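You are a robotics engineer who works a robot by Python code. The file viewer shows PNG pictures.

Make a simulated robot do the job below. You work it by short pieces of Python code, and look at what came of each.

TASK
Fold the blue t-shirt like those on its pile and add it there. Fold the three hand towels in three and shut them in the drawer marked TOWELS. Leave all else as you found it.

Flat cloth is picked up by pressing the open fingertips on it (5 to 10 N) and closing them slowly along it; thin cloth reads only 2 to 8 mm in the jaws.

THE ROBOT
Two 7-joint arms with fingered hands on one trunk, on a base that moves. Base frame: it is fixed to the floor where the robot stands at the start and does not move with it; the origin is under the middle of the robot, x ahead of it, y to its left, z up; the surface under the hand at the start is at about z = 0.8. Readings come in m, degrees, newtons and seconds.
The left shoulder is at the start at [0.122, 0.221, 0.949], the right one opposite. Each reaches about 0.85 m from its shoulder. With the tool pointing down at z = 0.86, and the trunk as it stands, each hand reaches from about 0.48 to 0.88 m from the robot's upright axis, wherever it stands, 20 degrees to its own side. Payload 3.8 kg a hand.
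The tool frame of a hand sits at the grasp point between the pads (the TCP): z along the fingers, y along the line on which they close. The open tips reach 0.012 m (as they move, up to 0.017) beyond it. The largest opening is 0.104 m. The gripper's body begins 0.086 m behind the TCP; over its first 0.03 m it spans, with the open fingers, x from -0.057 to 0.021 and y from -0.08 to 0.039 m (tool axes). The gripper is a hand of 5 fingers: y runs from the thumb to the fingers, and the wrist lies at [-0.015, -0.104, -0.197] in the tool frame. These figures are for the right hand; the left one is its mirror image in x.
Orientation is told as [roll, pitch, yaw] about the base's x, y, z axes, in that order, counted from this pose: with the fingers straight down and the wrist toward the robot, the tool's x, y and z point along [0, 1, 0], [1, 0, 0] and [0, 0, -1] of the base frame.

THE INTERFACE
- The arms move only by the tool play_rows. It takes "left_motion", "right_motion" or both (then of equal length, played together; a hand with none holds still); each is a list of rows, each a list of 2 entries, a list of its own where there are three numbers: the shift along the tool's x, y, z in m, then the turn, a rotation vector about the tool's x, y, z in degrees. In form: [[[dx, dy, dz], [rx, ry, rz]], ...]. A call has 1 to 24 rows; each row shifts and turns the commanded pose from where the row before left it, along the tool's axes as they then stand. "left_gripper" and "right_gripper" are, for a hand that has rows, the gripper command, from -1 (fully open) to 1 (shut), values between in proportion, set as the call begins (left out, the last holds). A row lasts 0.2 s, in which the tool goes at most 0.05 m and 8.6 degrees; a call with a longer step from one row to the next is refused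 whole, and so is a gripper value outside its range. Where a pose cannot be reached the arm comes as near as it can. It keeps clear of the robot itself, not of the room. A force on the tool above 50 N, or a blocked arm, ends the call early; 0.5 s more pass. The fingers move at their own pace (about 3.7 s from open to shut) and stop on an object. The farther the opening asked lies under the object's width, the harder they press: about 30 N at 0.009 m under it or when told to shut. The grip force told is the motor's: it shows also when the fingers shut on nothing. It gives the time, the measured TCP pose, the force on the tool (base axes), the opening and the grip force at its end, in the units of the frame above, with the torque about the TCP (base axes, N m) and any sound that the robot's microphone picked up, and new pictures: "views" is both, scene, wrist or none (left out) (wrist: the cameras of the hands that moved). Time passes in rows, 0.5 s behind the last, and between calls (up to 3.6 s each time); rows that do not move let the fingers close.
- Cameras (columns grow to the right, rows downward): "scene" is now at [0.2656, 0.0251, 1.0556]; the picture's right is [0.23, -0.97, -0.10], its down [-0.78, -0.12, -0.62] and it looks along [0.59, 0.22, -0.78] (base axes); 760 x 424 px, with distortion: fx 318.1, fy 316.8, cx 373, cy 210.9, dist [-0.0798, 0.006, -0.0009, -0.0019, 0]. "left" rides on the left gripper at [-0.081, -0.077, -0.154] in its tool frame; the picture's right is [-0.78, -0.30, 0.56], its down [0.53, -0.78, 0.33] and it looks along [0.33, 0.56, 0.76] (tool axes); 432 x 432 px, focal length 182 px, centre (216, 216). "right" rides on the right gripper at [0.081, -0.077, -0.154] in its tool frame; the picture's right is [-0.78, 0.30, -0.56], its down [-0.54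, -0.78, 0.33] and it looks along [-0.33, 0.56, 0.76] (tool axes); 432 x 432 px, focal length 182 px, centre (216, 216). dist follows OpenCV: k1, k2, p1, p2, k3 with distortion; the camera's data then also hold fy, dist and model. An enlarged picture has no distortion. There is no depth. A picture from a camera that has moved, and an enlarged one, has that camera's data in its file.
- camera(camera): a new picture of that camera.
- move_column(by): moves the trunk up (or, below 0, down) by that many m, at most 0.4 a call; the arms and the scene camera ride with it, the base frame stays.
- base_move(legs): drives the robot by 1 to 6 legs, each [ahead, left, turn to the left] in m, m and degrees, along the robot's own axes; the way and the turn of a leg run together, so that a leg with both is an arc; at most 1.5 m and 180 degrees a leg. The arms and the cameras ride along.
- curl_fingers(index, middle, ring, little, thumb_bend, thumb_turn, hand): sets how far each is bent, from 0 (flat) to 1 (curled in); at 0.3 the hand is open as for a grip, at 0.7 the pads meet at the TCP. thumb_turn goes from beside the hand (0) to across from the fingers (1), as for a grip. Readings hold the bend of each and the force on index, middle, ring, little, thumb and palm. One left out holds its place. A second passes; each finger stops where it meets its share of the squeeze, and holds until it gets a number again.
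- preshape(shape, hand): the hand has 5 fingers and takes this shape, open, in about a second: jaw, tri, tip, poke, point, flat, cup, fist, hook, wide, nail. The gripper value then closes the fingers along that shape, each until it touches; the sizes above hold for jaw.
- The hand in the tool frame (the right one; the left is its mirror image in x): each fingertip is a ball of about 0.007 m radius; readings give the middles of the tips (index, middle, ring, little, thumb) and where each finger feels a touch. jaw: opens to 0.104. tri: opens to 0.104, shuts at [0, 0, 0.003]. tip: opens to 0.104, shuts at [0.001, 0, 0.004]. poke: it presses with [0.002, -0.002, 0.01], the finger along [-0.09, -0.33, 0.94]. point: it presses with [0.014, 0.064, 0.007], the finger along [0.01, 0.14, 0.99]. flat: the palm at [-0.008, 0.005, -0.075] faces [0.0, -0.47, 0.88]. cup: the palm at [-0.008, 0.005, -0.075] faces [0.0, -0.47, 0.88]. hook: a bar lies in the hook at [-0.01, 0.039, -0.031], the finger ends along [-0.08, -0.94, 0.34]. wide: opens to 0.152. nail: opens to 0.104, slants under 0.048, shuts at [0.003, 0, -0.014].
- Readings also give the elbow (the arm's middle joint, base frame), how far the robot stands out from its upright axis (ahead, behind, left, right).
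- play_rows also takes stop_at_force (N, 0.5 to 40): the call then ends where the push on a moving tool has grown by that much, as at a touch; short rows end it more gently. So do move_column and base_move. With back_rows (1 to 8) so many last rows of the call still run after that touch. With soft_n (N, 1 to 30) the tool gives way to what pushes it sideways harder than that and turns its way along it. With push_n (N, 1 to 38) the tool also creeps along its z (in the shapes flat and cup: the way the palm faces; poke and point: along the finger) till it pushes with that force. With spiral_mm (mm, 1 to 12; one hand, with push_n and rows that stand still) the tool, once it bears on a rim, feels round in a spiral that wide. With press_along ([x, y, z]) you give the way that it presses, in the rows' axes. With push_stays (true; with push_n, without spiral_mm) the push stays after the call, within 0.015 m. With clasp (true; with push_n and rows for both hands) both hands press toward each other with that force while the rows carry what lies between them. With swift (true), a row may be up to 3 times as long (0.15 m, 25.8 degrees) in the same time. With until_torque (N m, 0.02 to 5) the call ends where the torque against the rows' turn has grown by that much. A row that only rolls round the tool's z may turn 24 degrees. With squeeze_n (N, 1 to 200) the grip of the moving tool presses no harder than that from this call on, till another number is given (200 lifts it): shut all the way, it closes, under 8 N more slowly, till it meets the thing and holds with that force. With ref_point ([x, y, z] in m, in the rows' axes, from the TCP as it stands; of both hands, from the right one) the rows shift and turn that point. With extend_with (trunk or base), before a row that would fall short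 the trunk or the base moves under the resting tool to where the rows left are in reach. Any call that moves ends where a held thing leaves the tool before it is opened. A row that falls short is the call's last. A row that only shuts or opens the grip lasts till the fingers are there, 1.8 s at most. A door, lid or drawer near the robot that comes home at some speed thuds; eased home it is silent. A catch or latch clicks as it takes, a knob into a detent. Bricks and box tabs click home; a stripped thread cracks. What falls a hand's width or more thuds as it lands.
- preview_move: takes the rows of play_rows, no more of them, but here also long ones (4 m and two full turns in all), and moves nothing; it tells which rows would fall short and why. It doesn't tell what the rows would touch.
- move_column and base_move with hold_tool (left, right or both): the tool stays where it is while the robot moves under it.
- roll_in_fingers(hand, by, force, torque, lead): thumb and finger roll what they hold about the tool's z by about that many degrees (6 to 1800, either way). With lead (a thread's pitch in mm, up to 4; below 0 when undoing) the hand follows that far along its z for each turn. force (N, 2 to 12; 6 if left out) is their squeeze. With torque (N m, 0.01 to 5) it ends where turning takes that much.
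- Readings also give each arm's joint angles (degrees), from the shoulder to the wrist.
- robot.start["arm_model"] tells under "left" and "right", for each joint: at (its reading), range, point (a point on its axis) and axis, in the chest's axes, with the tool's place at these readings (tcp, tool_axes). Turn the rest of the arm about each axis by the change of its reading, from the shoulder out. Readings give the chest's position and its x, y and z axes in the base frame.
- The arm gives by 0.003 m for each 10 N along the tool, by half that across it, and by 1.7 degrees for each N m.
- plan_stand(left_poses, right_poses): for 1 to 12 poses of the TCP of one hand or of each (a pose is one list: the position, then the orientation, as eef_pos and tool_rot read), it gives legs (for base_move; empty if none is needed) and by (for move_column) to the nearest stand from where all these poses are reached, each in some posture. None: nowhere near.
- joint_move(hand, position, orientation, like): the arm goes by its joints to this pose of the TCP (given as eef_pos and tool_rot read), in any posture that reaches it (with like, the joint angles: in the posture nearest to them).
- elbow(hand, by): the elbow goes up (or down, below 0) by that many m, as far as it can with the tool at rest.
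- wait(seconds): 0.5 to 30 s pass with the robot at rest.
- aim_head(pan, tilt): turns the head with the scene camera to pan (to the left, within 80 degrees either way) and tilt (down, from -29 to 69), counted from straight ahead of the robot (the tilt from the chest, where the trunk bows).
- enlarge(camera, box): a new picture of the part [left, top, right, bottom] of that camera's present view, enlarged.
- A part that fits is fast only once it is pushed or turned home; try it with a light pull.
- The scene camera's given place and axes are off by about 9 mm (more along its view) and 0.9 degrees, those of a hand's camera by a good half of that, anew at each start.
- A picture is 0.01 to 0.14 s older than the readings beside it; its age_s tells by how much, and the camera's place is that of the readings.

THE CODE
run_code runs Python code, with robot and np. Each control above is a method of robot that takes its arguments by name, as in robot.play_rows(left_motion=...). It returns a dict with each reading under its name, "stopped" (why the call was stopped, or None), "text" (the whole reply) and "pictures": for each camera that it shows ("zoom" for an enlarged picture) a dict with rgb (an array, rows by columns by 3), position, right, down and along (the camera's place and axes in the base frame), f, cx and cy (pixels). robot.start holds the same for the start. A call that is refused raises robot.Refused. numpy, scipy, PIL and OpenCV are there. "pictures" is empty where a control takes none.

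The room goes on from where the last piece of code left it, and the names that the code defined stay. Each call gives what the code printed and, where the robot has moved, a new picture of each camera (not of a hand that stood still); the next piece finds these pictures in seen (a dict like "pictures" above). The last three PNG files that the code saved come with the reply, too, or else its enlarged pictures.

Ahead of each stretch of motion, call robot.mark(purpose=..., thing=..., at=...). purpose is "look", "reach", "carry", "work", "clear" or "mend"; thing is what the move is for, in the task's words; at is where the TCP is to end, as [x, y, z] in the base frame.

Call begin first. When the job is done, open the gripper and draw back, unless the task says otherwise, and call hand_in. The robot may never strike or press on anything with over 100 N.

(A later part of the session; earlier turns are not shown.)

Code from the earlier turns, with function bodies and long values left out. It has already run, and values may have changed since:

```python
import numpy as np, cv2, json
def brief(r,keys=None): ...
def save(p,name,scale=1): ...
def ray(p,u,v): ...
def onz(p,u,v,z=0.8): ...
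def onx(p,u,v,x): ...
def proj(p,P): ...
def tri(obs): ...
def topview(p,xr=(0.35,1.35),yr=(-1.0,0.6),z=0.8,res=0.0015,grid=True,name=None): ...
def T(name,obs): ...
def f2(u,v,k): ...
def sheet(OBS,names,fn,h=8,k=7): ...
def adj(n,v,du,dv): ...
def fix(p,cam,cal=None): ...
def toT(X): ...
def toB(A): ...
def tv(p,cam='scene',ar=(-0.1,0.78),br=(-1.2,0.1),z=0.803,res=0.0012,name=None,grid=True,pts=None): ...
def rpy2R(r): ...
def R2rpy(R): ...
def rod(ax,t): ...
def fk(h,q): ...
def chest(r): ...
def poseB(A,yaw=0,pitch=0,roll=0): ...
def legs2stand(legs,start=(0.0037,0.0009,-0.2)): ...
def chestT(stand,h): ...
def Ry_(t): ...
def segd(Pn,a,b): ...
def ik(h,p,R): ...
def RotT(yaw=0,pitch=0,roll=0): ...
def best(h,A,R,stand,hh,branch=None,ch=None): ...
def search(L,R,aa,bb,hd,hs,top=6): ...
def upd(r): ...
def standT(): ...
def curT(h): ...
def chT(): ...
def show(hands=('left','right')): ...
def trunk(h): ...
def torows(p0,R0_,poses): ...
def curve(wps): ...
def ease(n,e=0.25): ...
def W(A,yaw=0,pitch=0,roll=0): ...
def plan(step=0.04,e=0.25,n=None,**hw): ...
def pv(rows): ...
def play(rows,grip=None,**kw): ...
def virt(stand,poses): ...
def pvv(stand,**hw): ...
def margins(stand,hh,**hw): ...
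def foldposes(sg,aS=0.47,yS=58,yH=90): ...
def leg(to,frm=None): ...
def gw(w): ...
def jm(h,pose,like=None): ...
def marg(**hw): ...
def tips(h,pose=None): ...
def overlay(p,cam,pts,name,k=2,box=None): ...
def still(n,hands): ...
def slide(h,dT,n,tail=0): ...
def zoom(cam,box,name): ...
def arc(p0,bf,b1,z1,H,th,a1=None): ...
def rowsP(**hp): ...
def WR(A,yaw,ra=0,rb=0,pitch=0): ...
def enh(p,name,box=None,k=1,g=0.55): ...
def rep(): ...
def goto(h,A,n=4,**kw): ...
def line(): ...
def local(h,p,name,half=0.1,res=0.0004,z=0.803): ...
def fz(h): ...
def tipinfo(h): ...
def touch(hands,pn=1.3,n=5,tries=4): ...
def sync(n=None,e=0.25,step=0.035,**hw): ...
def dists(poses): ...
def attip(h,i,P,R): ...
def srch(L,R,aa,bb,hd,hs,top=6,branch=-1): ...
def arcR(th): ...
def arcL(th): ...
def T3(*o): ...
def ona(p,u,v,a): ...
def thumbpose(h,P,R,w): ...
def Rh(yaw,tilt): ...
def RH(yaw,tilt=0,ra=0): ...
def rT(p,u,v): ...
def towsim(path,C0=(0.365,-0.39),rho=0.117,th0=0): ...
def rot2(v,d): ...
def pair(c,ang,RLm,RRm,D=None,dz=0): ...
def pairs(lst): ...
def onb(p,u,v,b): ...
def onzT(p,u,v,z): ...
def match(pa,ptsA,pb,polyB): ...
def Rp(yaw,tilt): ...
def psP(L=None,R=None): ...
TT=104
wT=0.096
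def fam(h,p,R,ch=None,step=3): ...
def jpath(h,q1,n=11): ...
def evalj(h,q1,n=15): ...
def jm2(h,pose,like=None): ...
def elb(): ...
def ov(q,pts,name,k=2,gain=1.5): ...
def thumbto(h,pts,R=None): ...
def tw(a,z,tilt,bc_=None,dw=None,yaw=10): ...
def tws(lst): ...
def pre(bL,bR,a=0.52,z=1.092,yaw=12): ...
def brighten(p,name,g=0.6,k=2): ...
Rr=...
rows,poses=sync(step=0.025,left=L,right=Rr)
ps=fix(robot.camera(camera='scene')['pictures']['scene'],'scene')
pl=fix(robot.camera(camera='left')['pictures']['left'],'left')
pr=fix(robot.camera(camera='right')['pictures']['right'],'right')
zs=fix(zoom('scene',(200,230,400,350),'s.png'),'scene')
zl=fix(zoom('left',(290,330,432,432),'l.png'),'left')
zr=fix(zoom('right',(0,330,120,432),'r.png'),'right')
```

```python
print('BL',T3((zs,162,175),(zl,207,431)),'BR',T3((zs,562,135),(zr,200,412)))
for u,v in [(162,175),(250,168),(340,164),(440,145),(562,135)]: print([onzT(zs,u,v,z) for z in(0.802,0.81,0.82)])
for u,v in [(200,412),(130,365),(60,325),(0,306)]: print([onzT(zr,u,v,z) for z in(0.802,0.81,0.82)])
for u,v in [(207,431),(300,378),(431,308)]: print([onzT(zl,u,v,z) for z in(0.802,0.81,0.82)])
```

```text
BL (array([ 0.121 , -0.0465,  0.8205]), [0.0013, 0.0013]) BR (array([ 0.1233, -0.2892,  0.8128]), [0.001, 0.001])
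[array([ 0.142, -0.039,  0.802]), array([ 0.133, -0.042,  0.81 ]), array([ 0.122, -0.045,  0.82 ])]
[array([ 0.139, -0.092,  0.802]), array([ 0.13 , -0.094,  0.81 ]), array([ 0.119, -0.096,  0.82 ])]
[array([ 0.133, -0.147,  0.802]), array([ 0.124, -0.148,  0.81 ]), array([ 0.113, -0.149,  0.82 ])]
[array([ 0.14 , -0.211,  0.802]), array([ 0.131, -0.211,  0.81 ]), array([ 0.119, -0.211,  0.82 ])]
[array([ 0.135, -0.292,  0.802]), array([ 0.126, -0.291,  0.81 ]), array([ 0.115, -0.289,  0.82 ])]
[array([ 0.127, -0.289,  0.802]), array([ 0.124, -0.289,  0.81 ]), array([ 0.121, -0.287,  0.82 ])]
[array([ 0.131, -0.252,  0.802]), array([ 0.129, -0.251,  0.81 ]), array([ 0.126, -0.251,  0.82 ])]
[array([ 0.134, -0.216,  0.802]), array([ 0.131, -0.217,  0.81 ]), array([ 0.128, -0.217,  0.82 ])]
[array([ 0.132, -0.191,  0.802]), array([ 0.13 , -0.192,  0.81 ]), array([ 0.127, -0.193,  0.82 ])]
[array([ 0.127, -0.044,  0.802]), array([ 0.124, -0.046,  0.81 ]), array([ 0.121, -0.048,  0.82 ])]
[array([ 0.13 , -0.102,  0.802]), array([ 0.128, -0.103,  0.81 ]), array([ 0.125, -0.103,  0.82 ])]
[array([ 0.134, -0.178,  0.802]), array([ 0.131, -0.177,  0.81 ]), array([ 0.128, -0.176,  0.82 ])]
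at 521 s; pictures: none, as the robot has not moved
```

```python
DW=0.205; bc=-0.202
def tws2(lst,dz=0.003):
    L,R_=tws(lst); return [(p-[0,0,dz],R) for p,R in L],[(p+[0,0,dz],R) for p,R in R_]
L,Rr=tws2([(0.147,1.232,35)])
rows,poses=sync(n=5,left=L,right=Rr)
robot.mark(purpose='carry',thing='grey hand towel',at=list(toB(Rr[-1][0])))
r=play(rows); show()
```

```text
stopped: None | t 522.6 | stand [-0.573 -0.184 -0.6  ] trunk [-0.212, 0.244]
left: p [ 0.1476 -0.0996  1.2285] rpy [  0.2 -34.9 -10.2] F [ 0.1  1.  -0.3] w 0.0 grip 18.5 ff [0.0, 0.0, 0.0, 0.0, 0.1, 0.1] elbow [-0.25  0.15  1.17] q [103, 29, -62, 79, 43, -62, 40]
right: p [ 0.1471 -0.3039  1.2346] rpy [  0.5 -34.9   9.8] F [-0.3 -0.1 -0.1] w 0.0 grip 17.8 ff [0.0, 0.1, 0.1, 0.0, 0.0, 0.0] elbow [-0.23 -0.46  1.09] q [85, 13, -25, 78, 24, -74, 16]
at 523 s; pictures: scene, right, left
```

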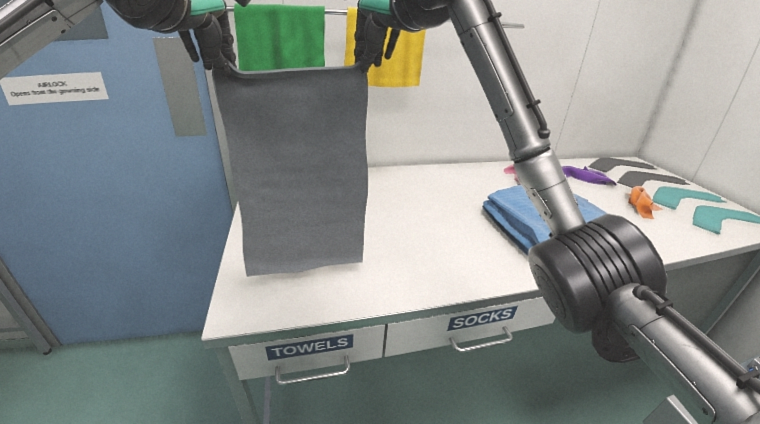

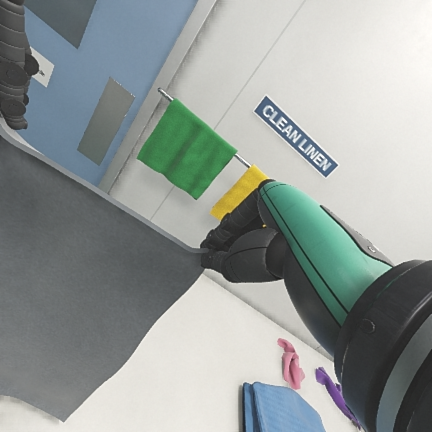

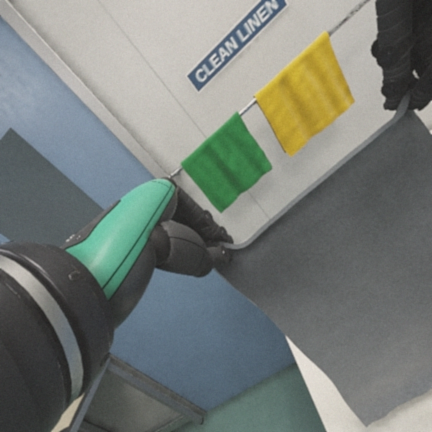

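```python
zs=fix(zoom('scene',(200,230,400,350),'s.png'),'scene'); zl=fix(zoom('left',(290,330,432,432),'l.png'),'left'); zr=fix(zoom('right',(0,330,120,432),'r.png'),'right')
```

```text
at 523 s; pictures: s.png, l.png, r.png
```

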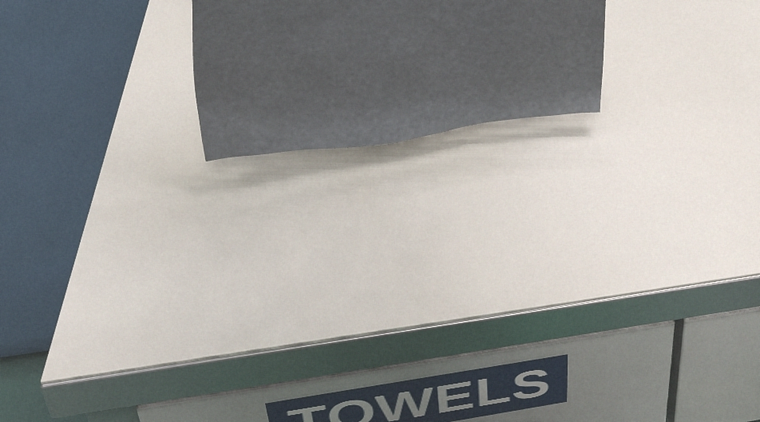

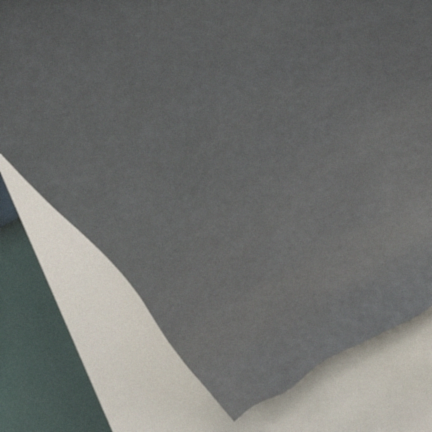

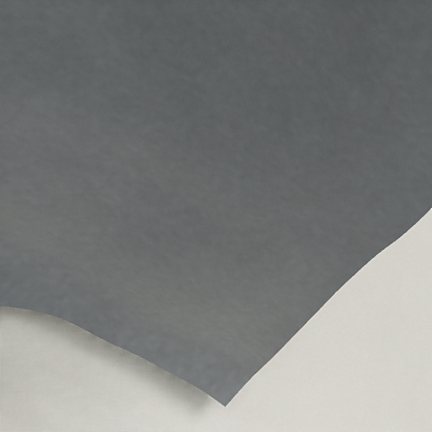

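```python
print('BL',T3((zs,206,161),(zl,235,421)),'BR',T3((zs,600,112),(zr,225,406)))
match(zl,np.array([(290,386),(360,343),(420,314)]),zs,np.array([(206,161),(280,152),(370,146),(420,137),(480,122),(600,112)]))
match(zr,np.array([(150,362),(70,323),(5,305)]),zs,np.array([(206,161),(280,152),(370,146),(420,137),(480,122),(600,112)]))
```

```text
BL (array([ 0.1225, -0.0718,  0.8262]), [0.0008, 0.0008]) BR (array([ 0.1269, -0.3153,  0.8256]), [0.0007, 0.0007])
[290 386] [268. 154.] (array([ 0.1268, -0.1061,  0.8228]), [0.0, 0.0])
[360 343] [340. 148.] (array([ 0.1326, -0.1483,  0.8153]), [0.0004, 0.0004])
[420 314] [391. 142.] (array([ 0.1334, -0.1805,  0.8147]), [0.0002, 0.0002])
[150 362] [540. 117.] (array([ 0.1307, -0.2763,  0.824 ]), [0.0004, 0.0004])
[ 70 323] [480. 122.] (array([ 0.132 , -0.2376,  0.8243]), [0.0, 0.0])
[  5 305] [440. 132.] (array([ 0.1306, -0.2115,  0.821 ]), [0.0002, 0.0002])
at 523 s; pictures: none, as the robot has not moved
```

```python
ps=fix(robot.camera(camera='scene')['pictures']['scene'],'scene'); pl=fix(robot.camera(camera='left')['pictures']['left'],'left'); pr=fix(robot.camera(camera='right')['pictures']['right'],'right')
match(pr,np.array([(190,284),(168,306),(150,327),(137,350),(125,367),(100,387),(80,405),(64,421)]),ps,np.array([(366,80),(367,110),(366,140),(368,175),(368,195),(365,215),(364,240),(362,262)]))
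match(pl,np.array([(240,290),(265,315),(287,336),(310,360),(332,382),(350,406),(367,427)]),ps,np.array([(214,85),(222,120),(231,170),(238,200),(242,230),(243,255),(246,276)]))
```

```text
[190 284] [367. 101.] (array([ 0.1647, -0.3206,  1.1662]), [0.0, 0.0])
[168 306] [366. 135.] (array([ 0.1805, -0.3252,  1.0992]), [0.0001, 0.0001])
[150 327] [368. 176.] (array([ 0.2146, -0.34  ,  0.9966]), [0.0, 0.0])
[137 350] [367. 163.] (array([ 0.1355, -0.3194,  1.0592]), [0.0, 0.0])
[125 367] [368. 176.] (array([ 0.1246, -0.3192,  1.0387]), [0.0, 0.0])
[100 387] [365. 214.] (array([ 0.1357, -0.3189,  0.948 ]), [0.0001, 0.0001])
[ 80 405] [363. 248.] (array([ 0.1444, -0.3195,  0.8539]), [0.0, 0.0])
[ 64 421] [362. 262.] (array([ 0.1309, -0.3141,  0.8263]), [0.0007, 0.0007])
[240 290] [219. 108.] (array([ 0.1492, -0.0762,  1.1617]), [0.0, 0.0])
[265 315] [225. 137.] (array([ 0.142 , -0.0788,  1.1167]), [0.0002, 0.0002])
[287 336] [231. 170.] (array([ 0.1516, -0.076 ,  1.0527]), [0.0001, 0.0001])
[310 360] [236. 192.] (array([ 0.1352, -0.0813,  1.0156]), [0.0001, 0.0001])
[332 382] [244. 265.] (array([ 0.2041, -0.0524,  0.7933]), [0.0, 0.0])
[350 406] [246. 276.] (array([ 0.1635, -0.0604,  0.7935]), [0.0002, 0.0002])
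[367 427] [246. 275.] (array([ 0.122 , -0.0723,  0.8319]), [0.0019, 0.0019])
at 523 s; pictures: none, as the robot has not moved
```

```python
L,Rr=tws2([(0.158,1.226,35),(0.152,1.207,35),(0.120,1.191,35),(0.066,1.151,35),(0.002,1.095,35)])
rows,poses=sync(step=0.018,left=L,right=Rr); print(len(rows['left']))
t=pv(rows)['text']; print(t[:200])
if t.startswith('every row'):
    robot.mark(purpose='work',thing='grey hand towel',at=list(toB(Rr[-1][0])))
    r=play(rows); show()
    zs=fix(zoom('scene',(170,200,430,350),'s.png'),'scene'); brighten(zs,'s.png',0.8,1.5)
```

```text
13
every row is in reach
left fingertips at the last pose, as now bent (base frame): [[0.415, 0.095, 1.09], [0.415, 0.113, 1.089], [0.411, 0.13, 1.092], [0.406, 0.146, 1.103], [0.406, 0.103, 1.084]]
righ
stopped: None | t 526.3 | stand [-0.573 -0.184 -0.6  ] trunk [-0.212, 0.244]
left: p [ 0.0016 -0.0999  1.0926] rpy [ -0.4 -35.   -9.8] F [ 0.4  0.9 -0.2] w 0.0 grip 18.6 ff [0.1, 0.0, 0.0, 0.1, 0.1, 0.0] elbow [-0.31  0.24  1.1 ] q [86, 50, -65, 125, 28, -72, 65]
right: p [ 0.0025 -0.3052  1.0979] rpy [ -0.1 -35.   10. ] F [-0.3 -0.5  0.1] w 0.0 grip 18.1 ff [0.0, 0.1, 0.0, 0.0, 0.0, 0.0] elbow [-0.32 -0.53  0.95] q [51, 27, -24, 125, 18, -82, 30]
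at 527 s; pictures: scene, right, left, s.png
```

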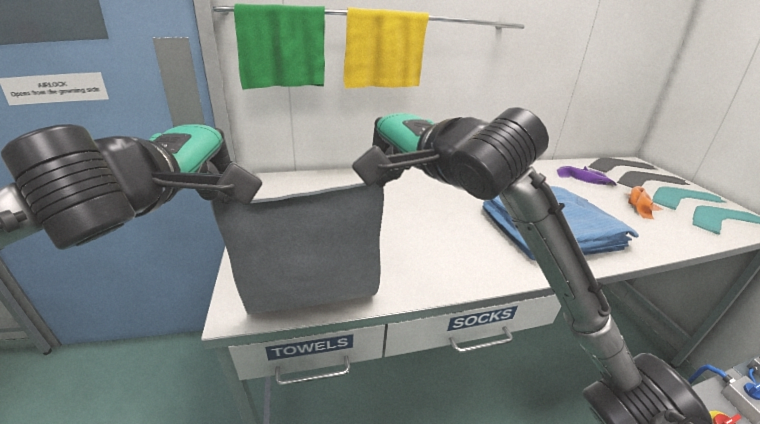

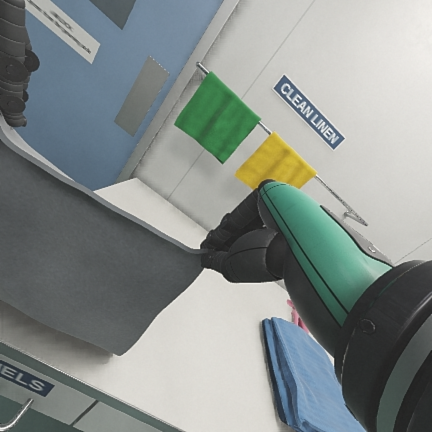

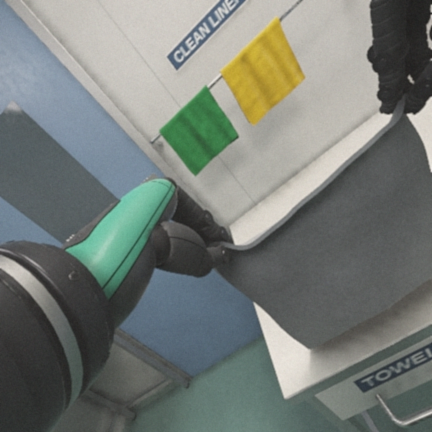

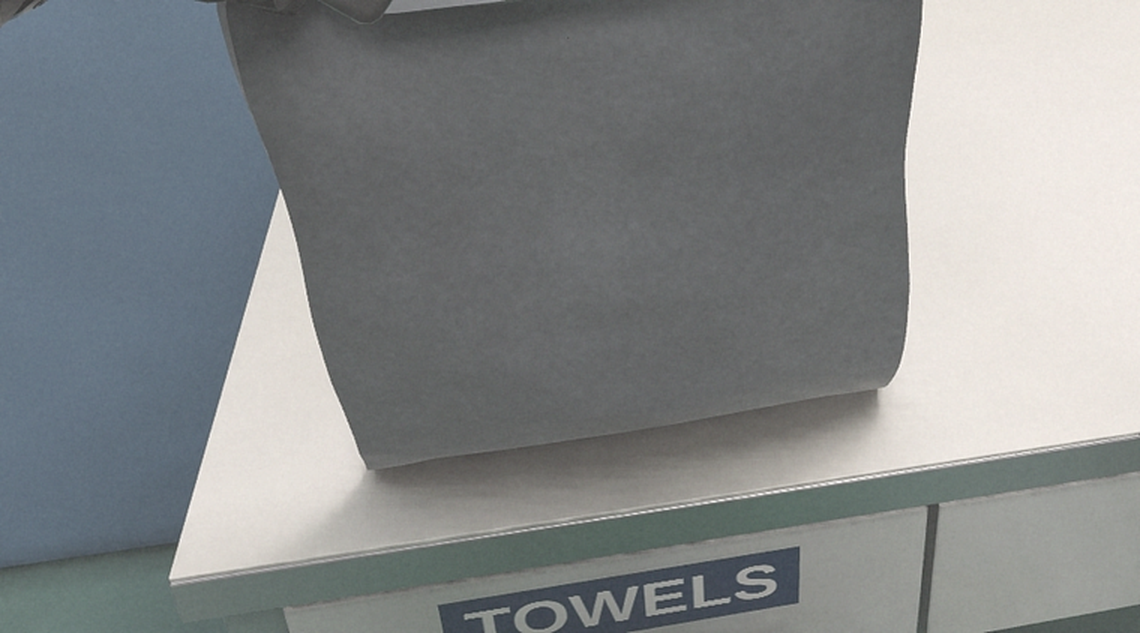

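```python
zs=fix(zoom('scene',(320,270,400,315),'s.png'),'scene'); brighten(zs,'s.png',0.7,1.5)
zr=fix(zoom('right',(60,290,170,400),'r.png'),'right'); brighten(zr,'r.png',0.7)
zl=fix(zoom('left',(260,280,370,390),'l.png'),'left'); brighten(zl,'l.png',0.7)
```

```text
at 527 s; pictures: s.png, r.png, l.png
```

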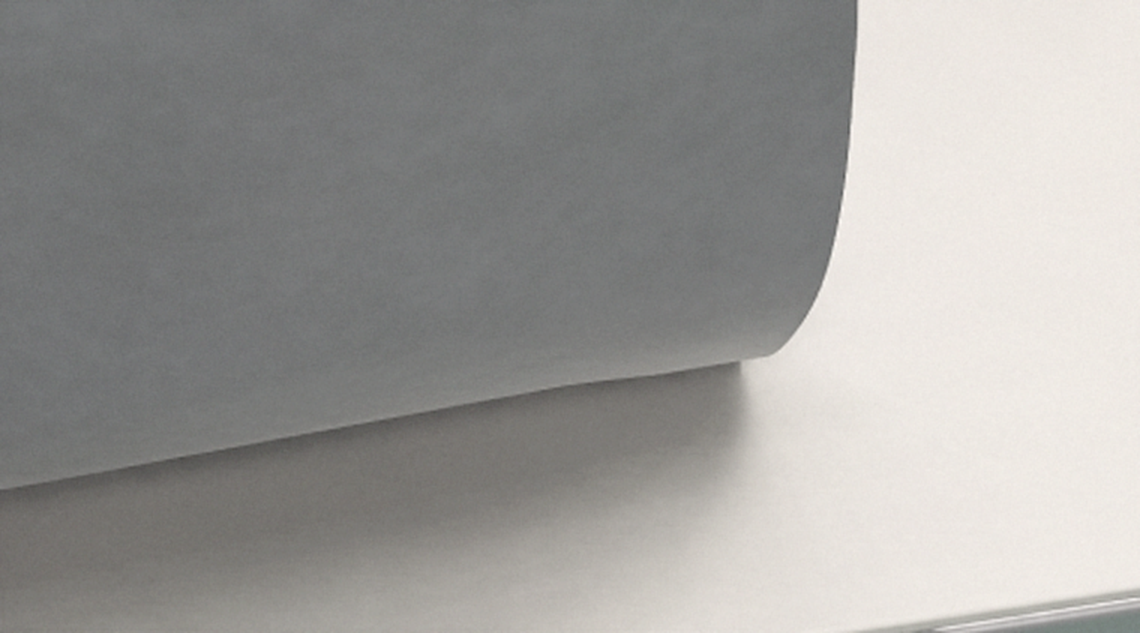

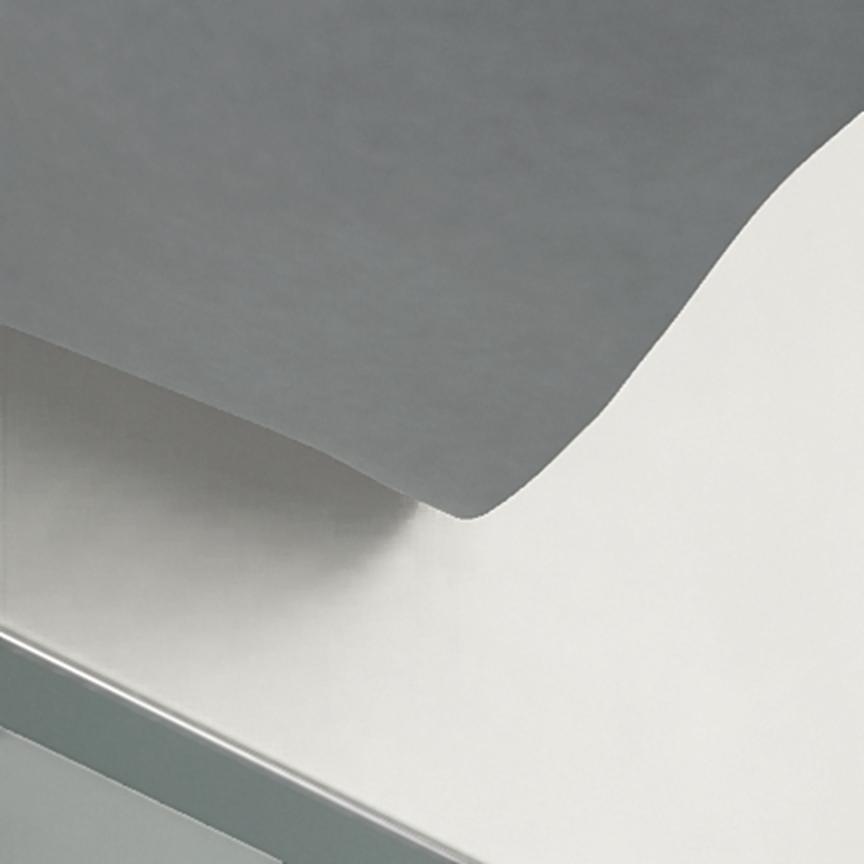

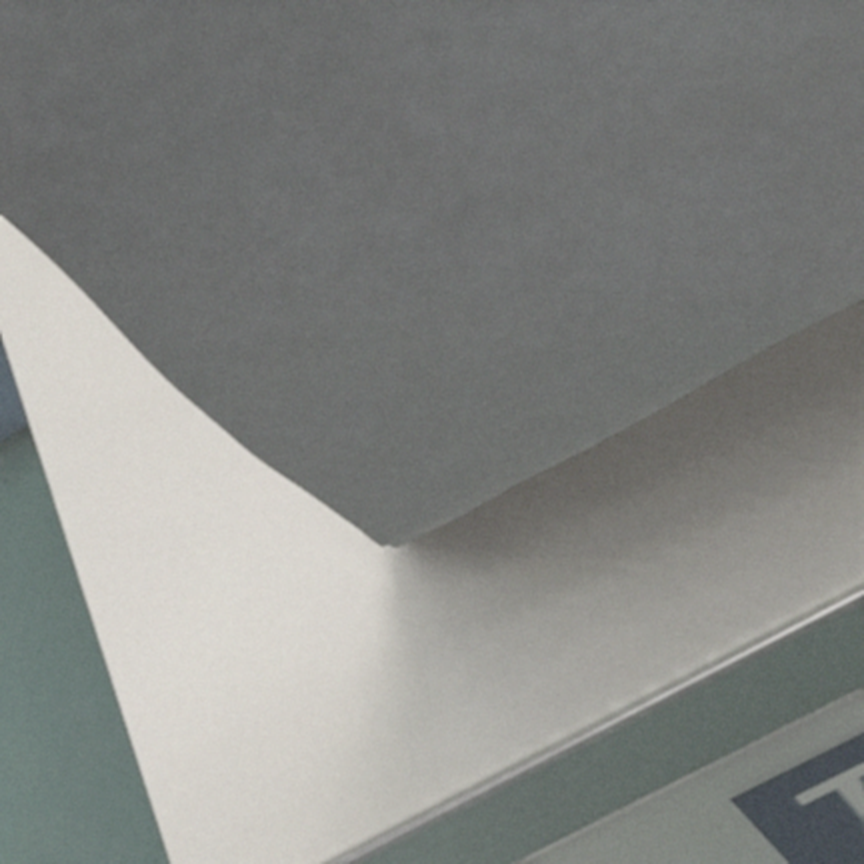

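```python
L,Rr=tws2([(0.035,1.072,35),(0.088,1.018,33),(0.143,0.962,30)])
rows,poses=sync(step=0.018,left=L,right=Rr); print(len(rows['left']))
t=pv(rows)['text']; print(t[:100])
if t.startswith('every row'):
    robot.mark(purpose='work',thing='grey hand towel',at=list(toB(Rr[-1][0])))
    r=play(rows); show()
    zs=fix(zoom('scene',(170,200,430,350),'s.png'),'scene'); brighten(zs,'s.png',0.8,1.5)
```

```text
11
every row is in reach
left fingertips at the last pose, as now bent (base frame): [[0.553, 0.121, 0.
stopped: None | t 529.5 | stand [-0.573 -0.184 -0.6  ] trunk [-0.212, 0.244]
left: p [ 0.1432 -0.0992  0.9588] rpy [  0.1 -30.2  -9.8] F [ 0.   0.8 -0.1] w 0.0 grip 17.7 ff [0.0, 0.0, 0.0, 0.0, 0.1, 0.0] elbow [-0.27  0.18  1.05] q [79, 35, -72, 88, 20, -48, 59]
right: p [ 0.1423 -0.3046  0.9654] rpy [  0.2 -30.    9.9] F [-0.1 -0.1  0.4] w 0.0 grip 18.4 ff [0.0, 0.1, 0.0, 0.1, 0.1, 0.0] elbow [-0.31 -0.49  0.95] q [53, 20, -30, 89, 15, -55, 23]
at 530 s; pictures: scene, right, left, s.png
```

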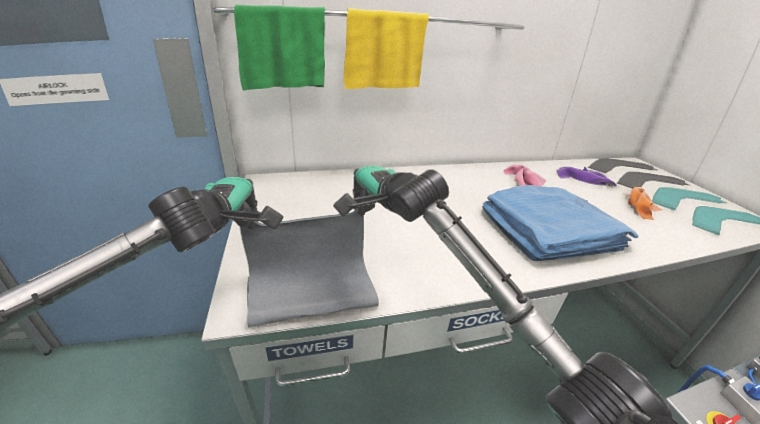

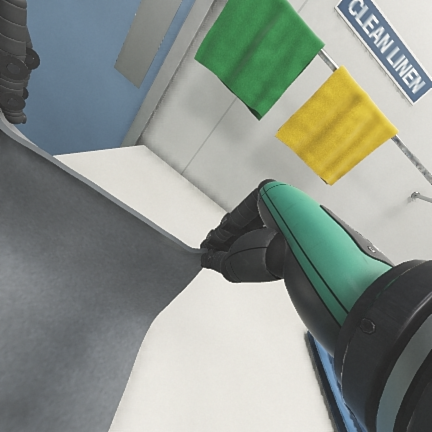

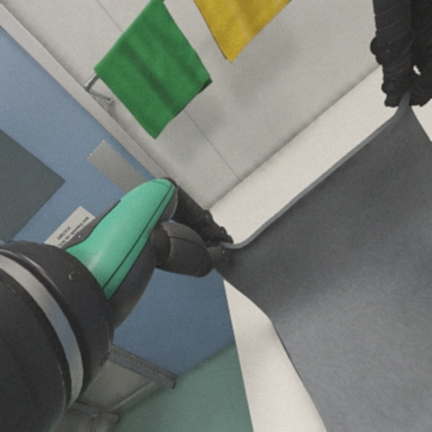

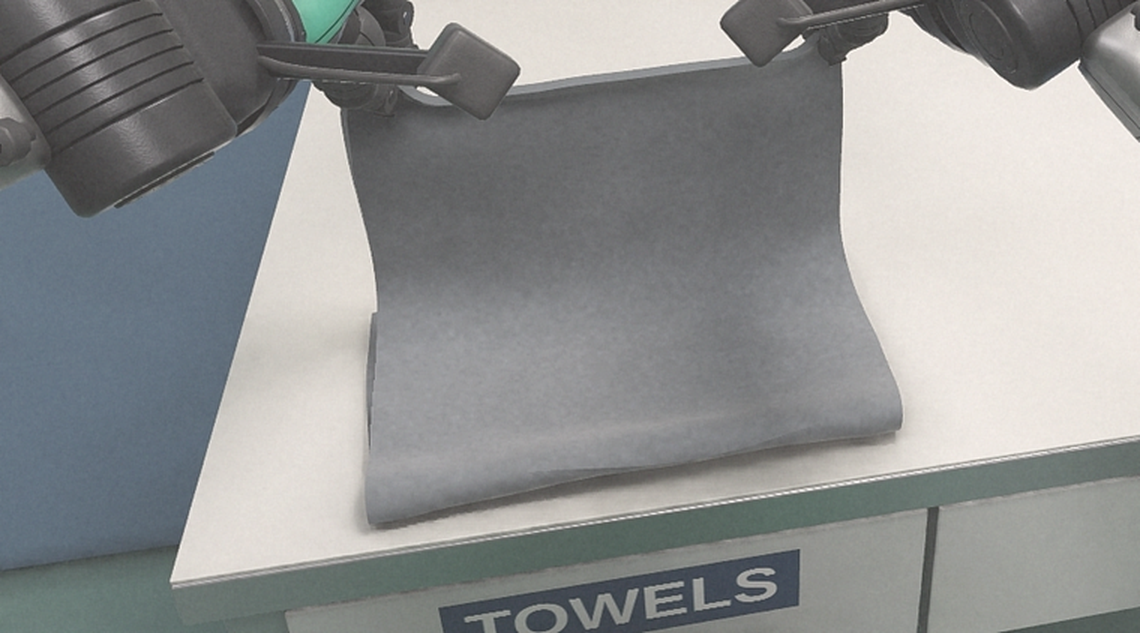

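```python
for u,v in [(370,526),(520,482),(660,464),(780,445),(902,430)]: print('near fold',onzT(zs,u/1.5,v/1.5,0.807))
print('E0 left',onzT(zs,372/1.5,313/1.5,0.804))
```

```text
near fold [ 0.007 -0.082  0.807]
near fold [ 0.02  -0.146  0.807]
near fold [ 0.018 -0.209  0.807]
near fold [ 0.019 -0.267  0.807]
near fold [ 0.018 -0.327  0.807]
E0 left [ 0.151 -0.067  0.804]
at 530 s; pictures: none, as the robot has not moved
```

```python
L,Rr=tws2([(0.118,0.934,26),(0.075,0.888,19),(0.036,0.851,10)],dz=0.001)
rows,poses=sync(step=0.016,left=L,right=Rr); print(len(rows['left']))
t=pv(rows)['text']; print(t[:100])
if t.startswith('every row'):
    robot.mark(purpose='work',thing='grey hand towel',at=list(toB(Rr[-1][0])))
    r=play(rows); show()
    zs=fix(zoom('scene',(170,200,430,350),'s.png'),'scene'); brighten(zs,'s.png',0.8,1.5)
```

```text
10
every row is in reach
left fingertips at the last pose, as now bent (base frame): [[0.447, 0.102, 0.
stopped: None | t 532.2 | stand [-0.573 -0.184 -0.6  ] trunk [-0.212, 0.244]
left: p [ 0.0356 -0.099   0.8502] rpy [  0.2  -9.5 -10.1] F [-0.3 -0.6  0.1] w 0.0 grip 17.9 ff [0.0, 0.0, 0.0, 0.0, 0.1, 0.0] elbow [-0.29  0.2   1.03] q [74, 40, -76, 100, 33, -61, 58]
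right: p [ 0.0365 -0.3048  0.8516] rpy [ -0.5 -10.    9.8] F [-0.1  0.6 -0.3] w 0.0 grip 18.5 ff [0.0, 0.1, 0.0, 0.0, 0.0, 0.0] elbow [-0.35 -0.51  0.92] q [41, 24, -32, 101, 18, -72, 26]
at 532 s; pictures: scene, right, left, s.png
```

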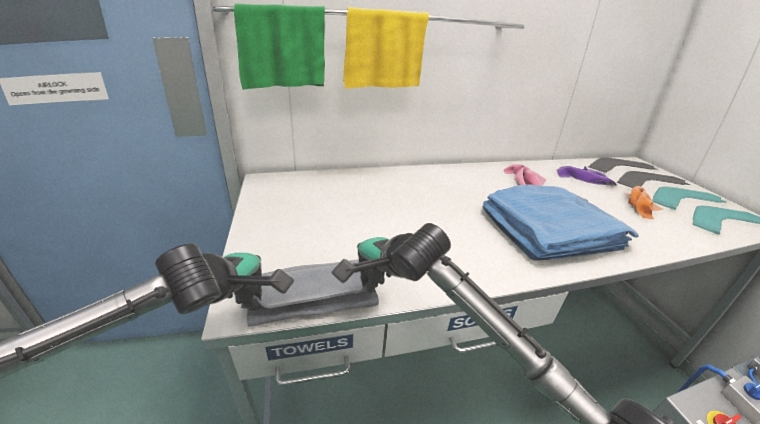

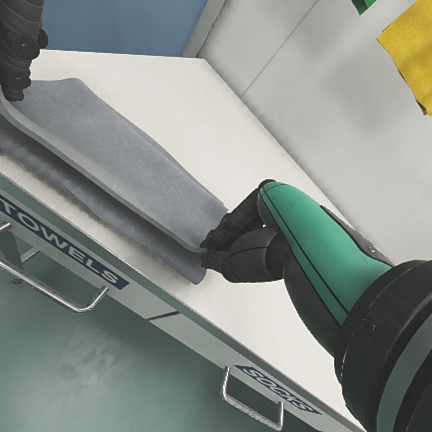

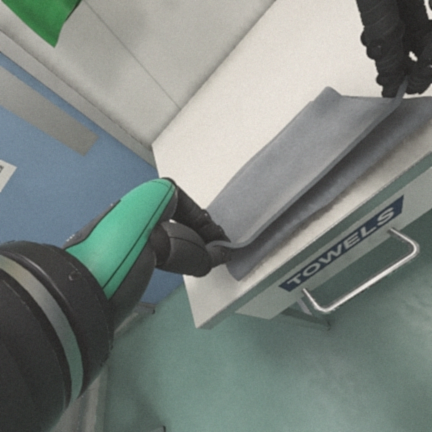

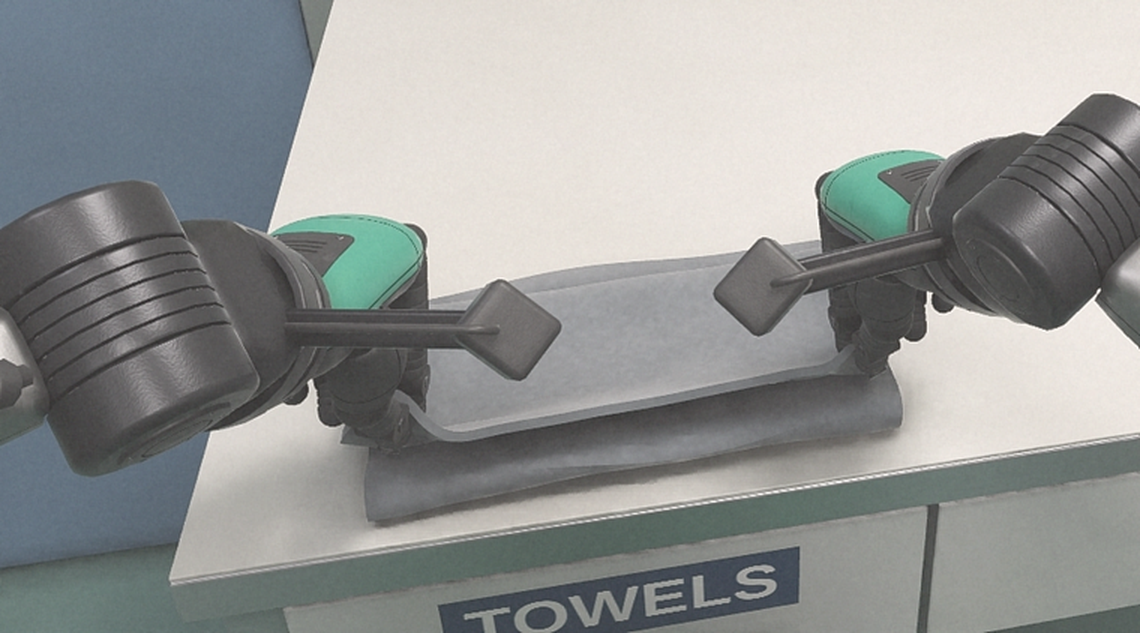

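```python
pl=fix(seen['left'],'left') if 'left' in seen else None; pr=fix(seen['right'],'right')
match(zs,np.array([(470,432),(560,417),(650,400),(740,382),(810,368)])/1.5,pr,np.array([(5,103),(40,135),(70,157),(100,180),(140,209),(170,231),(195,249)]))
print('far fold', [onzT(zs,u/1.5,v/1.5,0.82) for u,v in[(440,305),(560,285),(700,265),(815,252)]])
print('E0', [onzT(zs,u/1.5,v/1.5,0.804) for u,v in[(440,297),(570,268),(700,257),(815,241)]])
print('far fold r', [onzT(pr,u,v,0.82) for u,v in[(78,79),(130,120),(180,165),(222,205)]])
```

```text
[313.3333 288.    ] [ 36. 131.] (array([ 0.0242, -0.1268,  0.8367]), [0.0, 0.0])
[373.3333 278.    ] [ 79. 164.] (array([ 0.0231, -0.1663,  0.8397]), [0.0001, 0.0001])
[433.3333 266.6667] [120. 194.] (array([ 0.0226, -0.2068,  0.843 ]), [0.0001, 0.0001])
[493.3333 254.6667] [159. 223.] (array([ 0.0205, -0.2479,  0.8491]), [0.0, 0.0])
[540.     245.3333] [188. 244.] (array([ 0.0202, -0.2804,  0.8523]), [0.0002, 0.0002])
far fold [array([ 0.13 , -0.105,  0.82 ]), array([ 0.135, -0.166,  0.82 ]), array([ 0.139, -0.241,  0.82 ]), array([ 0.139, -0.305,  0.82 ])]
E0 [array([ 0.155, -0.102,  0.804]), array([ 0.167, -0.171,  0.804]), array([ 0.164, -0.243,  0.804]), array([ 0.167, -0.311,  0.804])]
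far fold r [array([ 0.131, -0.064,  0.82 ]), array([ 0.141, -0.132,  0.82 ]), array([ 0.143, -0.218,  0.82 ]), array([ 0.14 , -0.304,  0.82 ])]
at 532 s; pictures: none, as the robot has not moved
```

```python
robot.mark(purpose='clear',thing='grey hand towel',at=list(toB(curT('right')[0]+[0,0,0.012])))
rows={h:[[[0,0,0],[0,0,0]]]*3+slide(h,[0,0,0.012],6) for h in('left','right')}
r=play(rows,grip={'left':gw(0.096),'right':gw(0.096)}); show()
```

```text
stopped: None | t 535.1 | stand [-0.573 -0.184 -0.6  ] trunk [-0.212, 0.244]
left: p [ 0.0351 -0.0983  0.8624] rpy [  0.2  -9.6 -10.1] F [-0.3  0.2  0.2] w 0.0959 grip 0.1 ff [0.0, 0.1, 0.0, 0.1, 0.0, 0.0] elbow [-0.29  0.2   1.04] q [75, 41, -76, 101, 34, -62, 58]
right: p [ 0.0365 -0.305   0.8643] rpy [ -0.5 -10.    9.8] F [-0.1  0.1 -0.2] w 0.0949 grip 0.1 ff [0.0, 0.0, 0.1, 0.0, 0.0, 0.0] elbow [-0.35 -0.51  0.92] q [42, 24, -32, 102, 19, -74, 26]
at 535 s; pictures: scene, right, left
```

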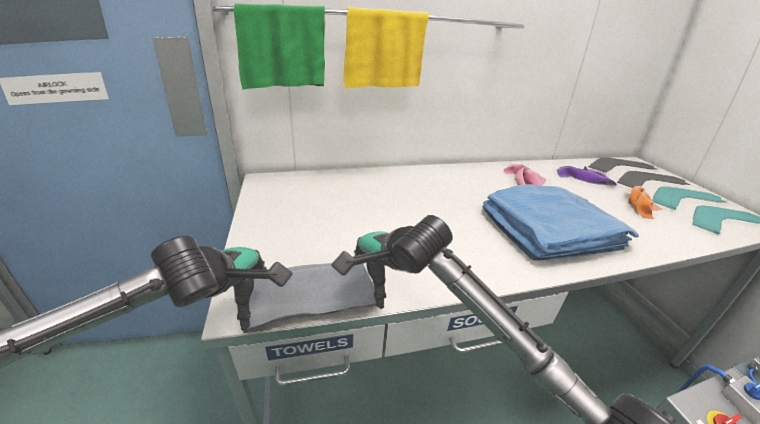

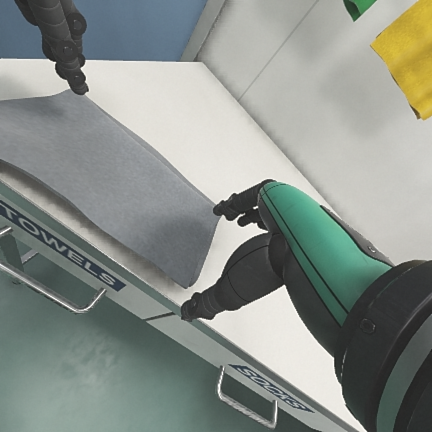

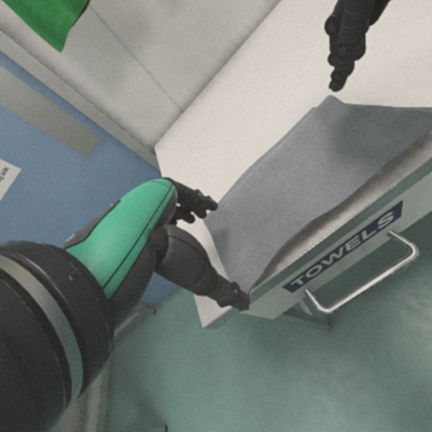

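```python
zl=fix(zoom('left',(190,180,330,320),'l.png'),'left'); brighten(zl,'l.png',0.7)
print(TT,wT)
Lp,Rp=pre(-0.374,-0.552)
Lg=thumbpose('left',(0.575,-0.374,1.11),RH(-12,TT),wT); Rg=thumbpose('right',(0.58,-0.552,1.11),RH(12,TT),wT)
Lc=(np.array([0.555,-0.374,1.15]),RH(-12,TT)); Rc_=(np.array([0.56,-0.552,1.15]),RH(12,TT))
print(Lp[0],Rp[0],Lg[0],Rg[0])
for hh in(0.0,0.05,0.08,0.11,0.15):
    print(hh,trunk(hh)); 
    for h,w in(('left',[Lp,Lg,Lc]),('right',[Rp,Rg,Rc_])):
        print('  ',h,[(round(float(b[0])),round(float(b[2]),3),None if b[1] is None else np.round(b[1][1],2).tolist()) for b in [best(h,p,R,(-0.258,-0.468,0),hh) for p,R in w]])
```

```text
104 0.096
[ 0.5045 -0.3707  1.1452] [ 0.5045 -0.5553  1.1452] [ 0.5595 -0.3707  1.1632] [ 0.5645 -0.5553  1.1632]
0.0 (array([0.082 , 0.    , 0.9646]), np.float64(23.400000000000006))
   left [(40, 0.493, [0.11, -0.09, 0.99]), (44, 0.549, [0.13, -0.14, 1.0]), (44, 0.543, [0.13, -0.13, 0.99])]
   right [(40, 0.494, [0.11, -0.84, 0.99]), (44, 0.555, [0.13, -0.79, 0.99]), (43, 0.55, [0.13, -0.79, 0.99])]
0.05 (array([0.0549, 0.    , 1.024 ]), np.float64(17.892857142857146))
   left [(49, 0.516, [0.09, -0.11, 1.01]), (46, 0.57, [0.11, -0.16, 1.01]), (47, 0.566, [0.11, -0.16, 1.01])]
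   right [(49, 0.518, [0.1, -0.82, 1.01]), (43, 0.577, [0.12, -0.76, 1.04]), (45, 0.573, [0.12, -0.77, 1.01])]
0.08 (array([0.0404, 0.    , 1.0587]), np.float64(14.944000000000003))
   left [(54, 0.532, [0.08, -0.12, 1.02]), (35, 0.585, [0.1, -0.2, 0.97]), (38, 0.582, [0.1, -0.18, 0.98])]
   right [(53, 0.534, [0.09, -0.81, 1.02]), (28, 0.592, [0.11, -0.74, 1.07]), (32, 0.588, [0.11, -0.74, 1.07])]
0.11 (array([0.0272, 0.    , 1.0928]), np.float64(12.26171428571429))
   left [(51, 0.549, [0.08, -0.14, 1.04]), (19, 0.601, [0.08, -0.27, 0.97]), (21, 0.599, [0.07, -0.26, 0.96])]
   right [(50, 0.551, [0.08, -0.79, 1.04]), (13, 0.607, [0.08, -0.65, 0.98]), (15, 0.605, [0.1, -0.7, 1.09])]
0.15 (array([0.0116, 0.    , 1.1371]), np.float64(9.100000000000003))
   left [(46, 0.573, [0.06, -0.16, 1.06]), (-122, 0.623, None), (-2, 0.622, [0.08, -0.3, 1.09])]
   right [(44, 0.575, [0.07, -0.77, 1.06]), (-123, 0.629, None), (-123, 0.628, None)]
at 535 s; pictures: l.png
```

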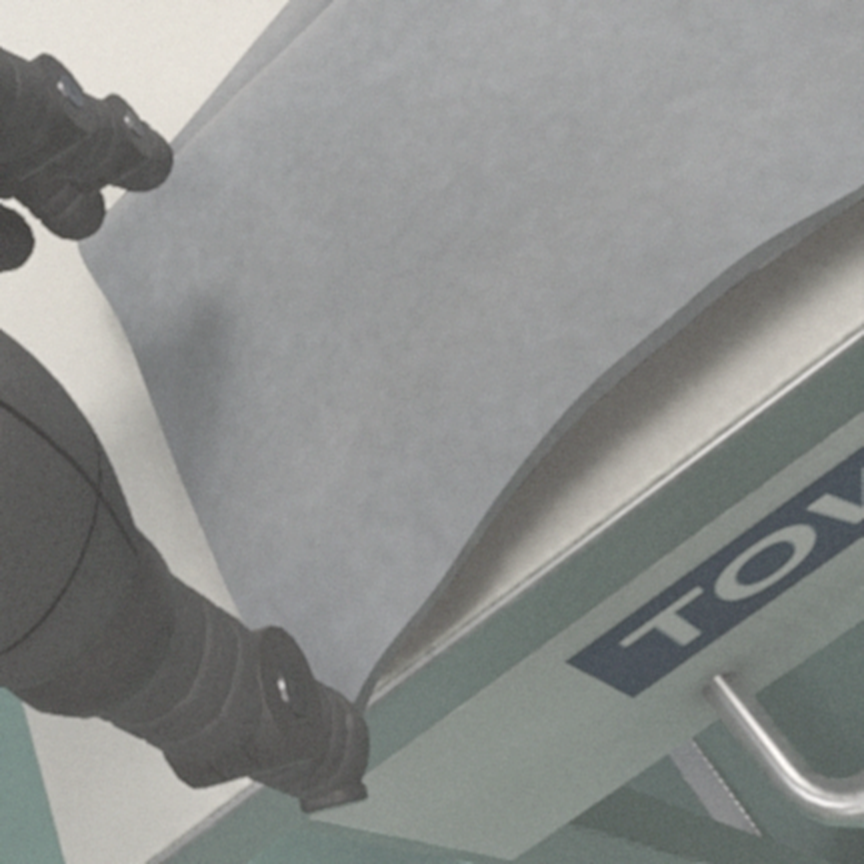

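```python
Y1=(-0.258,-0.468,0)
Lp,Rp=pre(-0.374,-0.552,a=0.485,z=1.092+0.10)
Lv,Rv=virt(Y1,[Lp,Rp]); print(Lv[0],Rv[0])
pL,RL_=curT('left'); pR,RR_=curT('right')
L=[(pL+[0.005,0,0.06],RH(-10,16)),(np.array([0.09,-0.096,1.07]),RH(-11,55)),Lv]
Rr=[(pR+[0.005,0.002,0.06],RH(10,16)),(np.array([0.09,-0.292,1.07]),RH(11,55)),Rv]
rows,poses=sync(step=0.035,left=L,right=Rr); print(len(rows['left']))
t=pv(rows)['text']; print(t[:300])
```

```text
[ 0.1556 -0.0947  1.2452] [ 0.1537 -0.2793  1.2452]
15
every row is in reach
left fingertips at the last pose, as now bent (base frame): [[0.551, 0.131, 1.3], [0.552, 0.148, 1.3], [0.548, 0.164, 1.299], [0.533, 0.181, 1.293], [0.577, 0.136, 1.192]]
right fingertips at the last pose, as now bent (base frame): [[0.583, -0.045, 1.296], [0.588, -0.062, 1.29
at 535 s; pictures: scene
```

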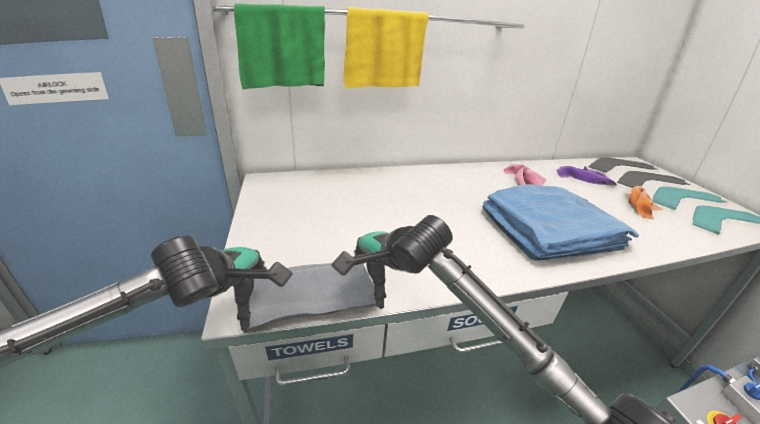

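```python
robot.mark(purpose='reach',thing='yellow hand towel',at=list(toB(pre(-0.374,-0.552,a=0.485)[1][0])))
r=play(rows); show()
zg=fix(zoom('scene',(200,230,420,350),'s.png'),'scene'); brighten(zg,'s.png',0.8,1.5)
tv(zg,'none' if False else 'scene',ar=(-0.05,0.22),br=(-0.38,0.0),z=0.82,res=0.0005,name='t.png') if False else None
r=upd(robot.move_column(by=-0.10)); show(); print(elb())
```

```text
stopped: None | t 538.5 | stand [-0.573 -0.184 -0.6  ] trunk [-0.212, 0.244]
left: p [ 0.1547 -0.0944  1.2459] rpy [179.6 -75.9 167.9] F [ 3.1 -0.3  1.3] w 0.0959 grip 0.1 ff [0.1, 0.1, 0.1, 0.0, 0.1, 0.0] elbow [-0.26  0.15  1.03] q [74, 28, -58, 78, -91, -44, 138]
right: p [ 0.1536 -0.2797  1.2447] rpy [ 178.3  -76.  -167. ] F [-1.1 -1.5 -1. ] w 0.0949 grip 0.0 ff [0.0, 0.0, 0.0, 0.0, 0.1, 0.0] elbow [-0.3  -0.35  0.95] q [53, -11, -1, 78, -22, 20, 19]
stopped: None | t 540.2 | stand [-0.573 -0.184 -0.6  ] trunk [-0.112, 0.344]
left: p [ 0.1528 -0.0938  1.1483] rpy [180.  -75.7 167.6] F [ 2.7 -0.3  1.1] w 0.0959 grip 0.1 ff [0.0, 0.1, 0.0, 0.1, 0.1, 0.0] elbow [-0.24  0.14  0.87] q [70, 26, -41, 91, -93, -34, 126]
right: p [ 0.1519 -0.2801  1.1474] rpy [ 179.   -75.9 -167.2] F [-1.1 -1.6 -1.3] w 0.0949 grip 0.0 ff [0.0, 0.0, 0.0, 0.0, 0.1, 0.0] elbow [-0.27 -0.37  0.81] q [56, -7, -7, 91, -9, 11, 11]
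{'left': array([-0.244,  0.143,  0.87 ]), 'right': array([-0.274, -0.37 ,  0.81 ])}
at 540 s; pictures: scene, right, left, s.png
```

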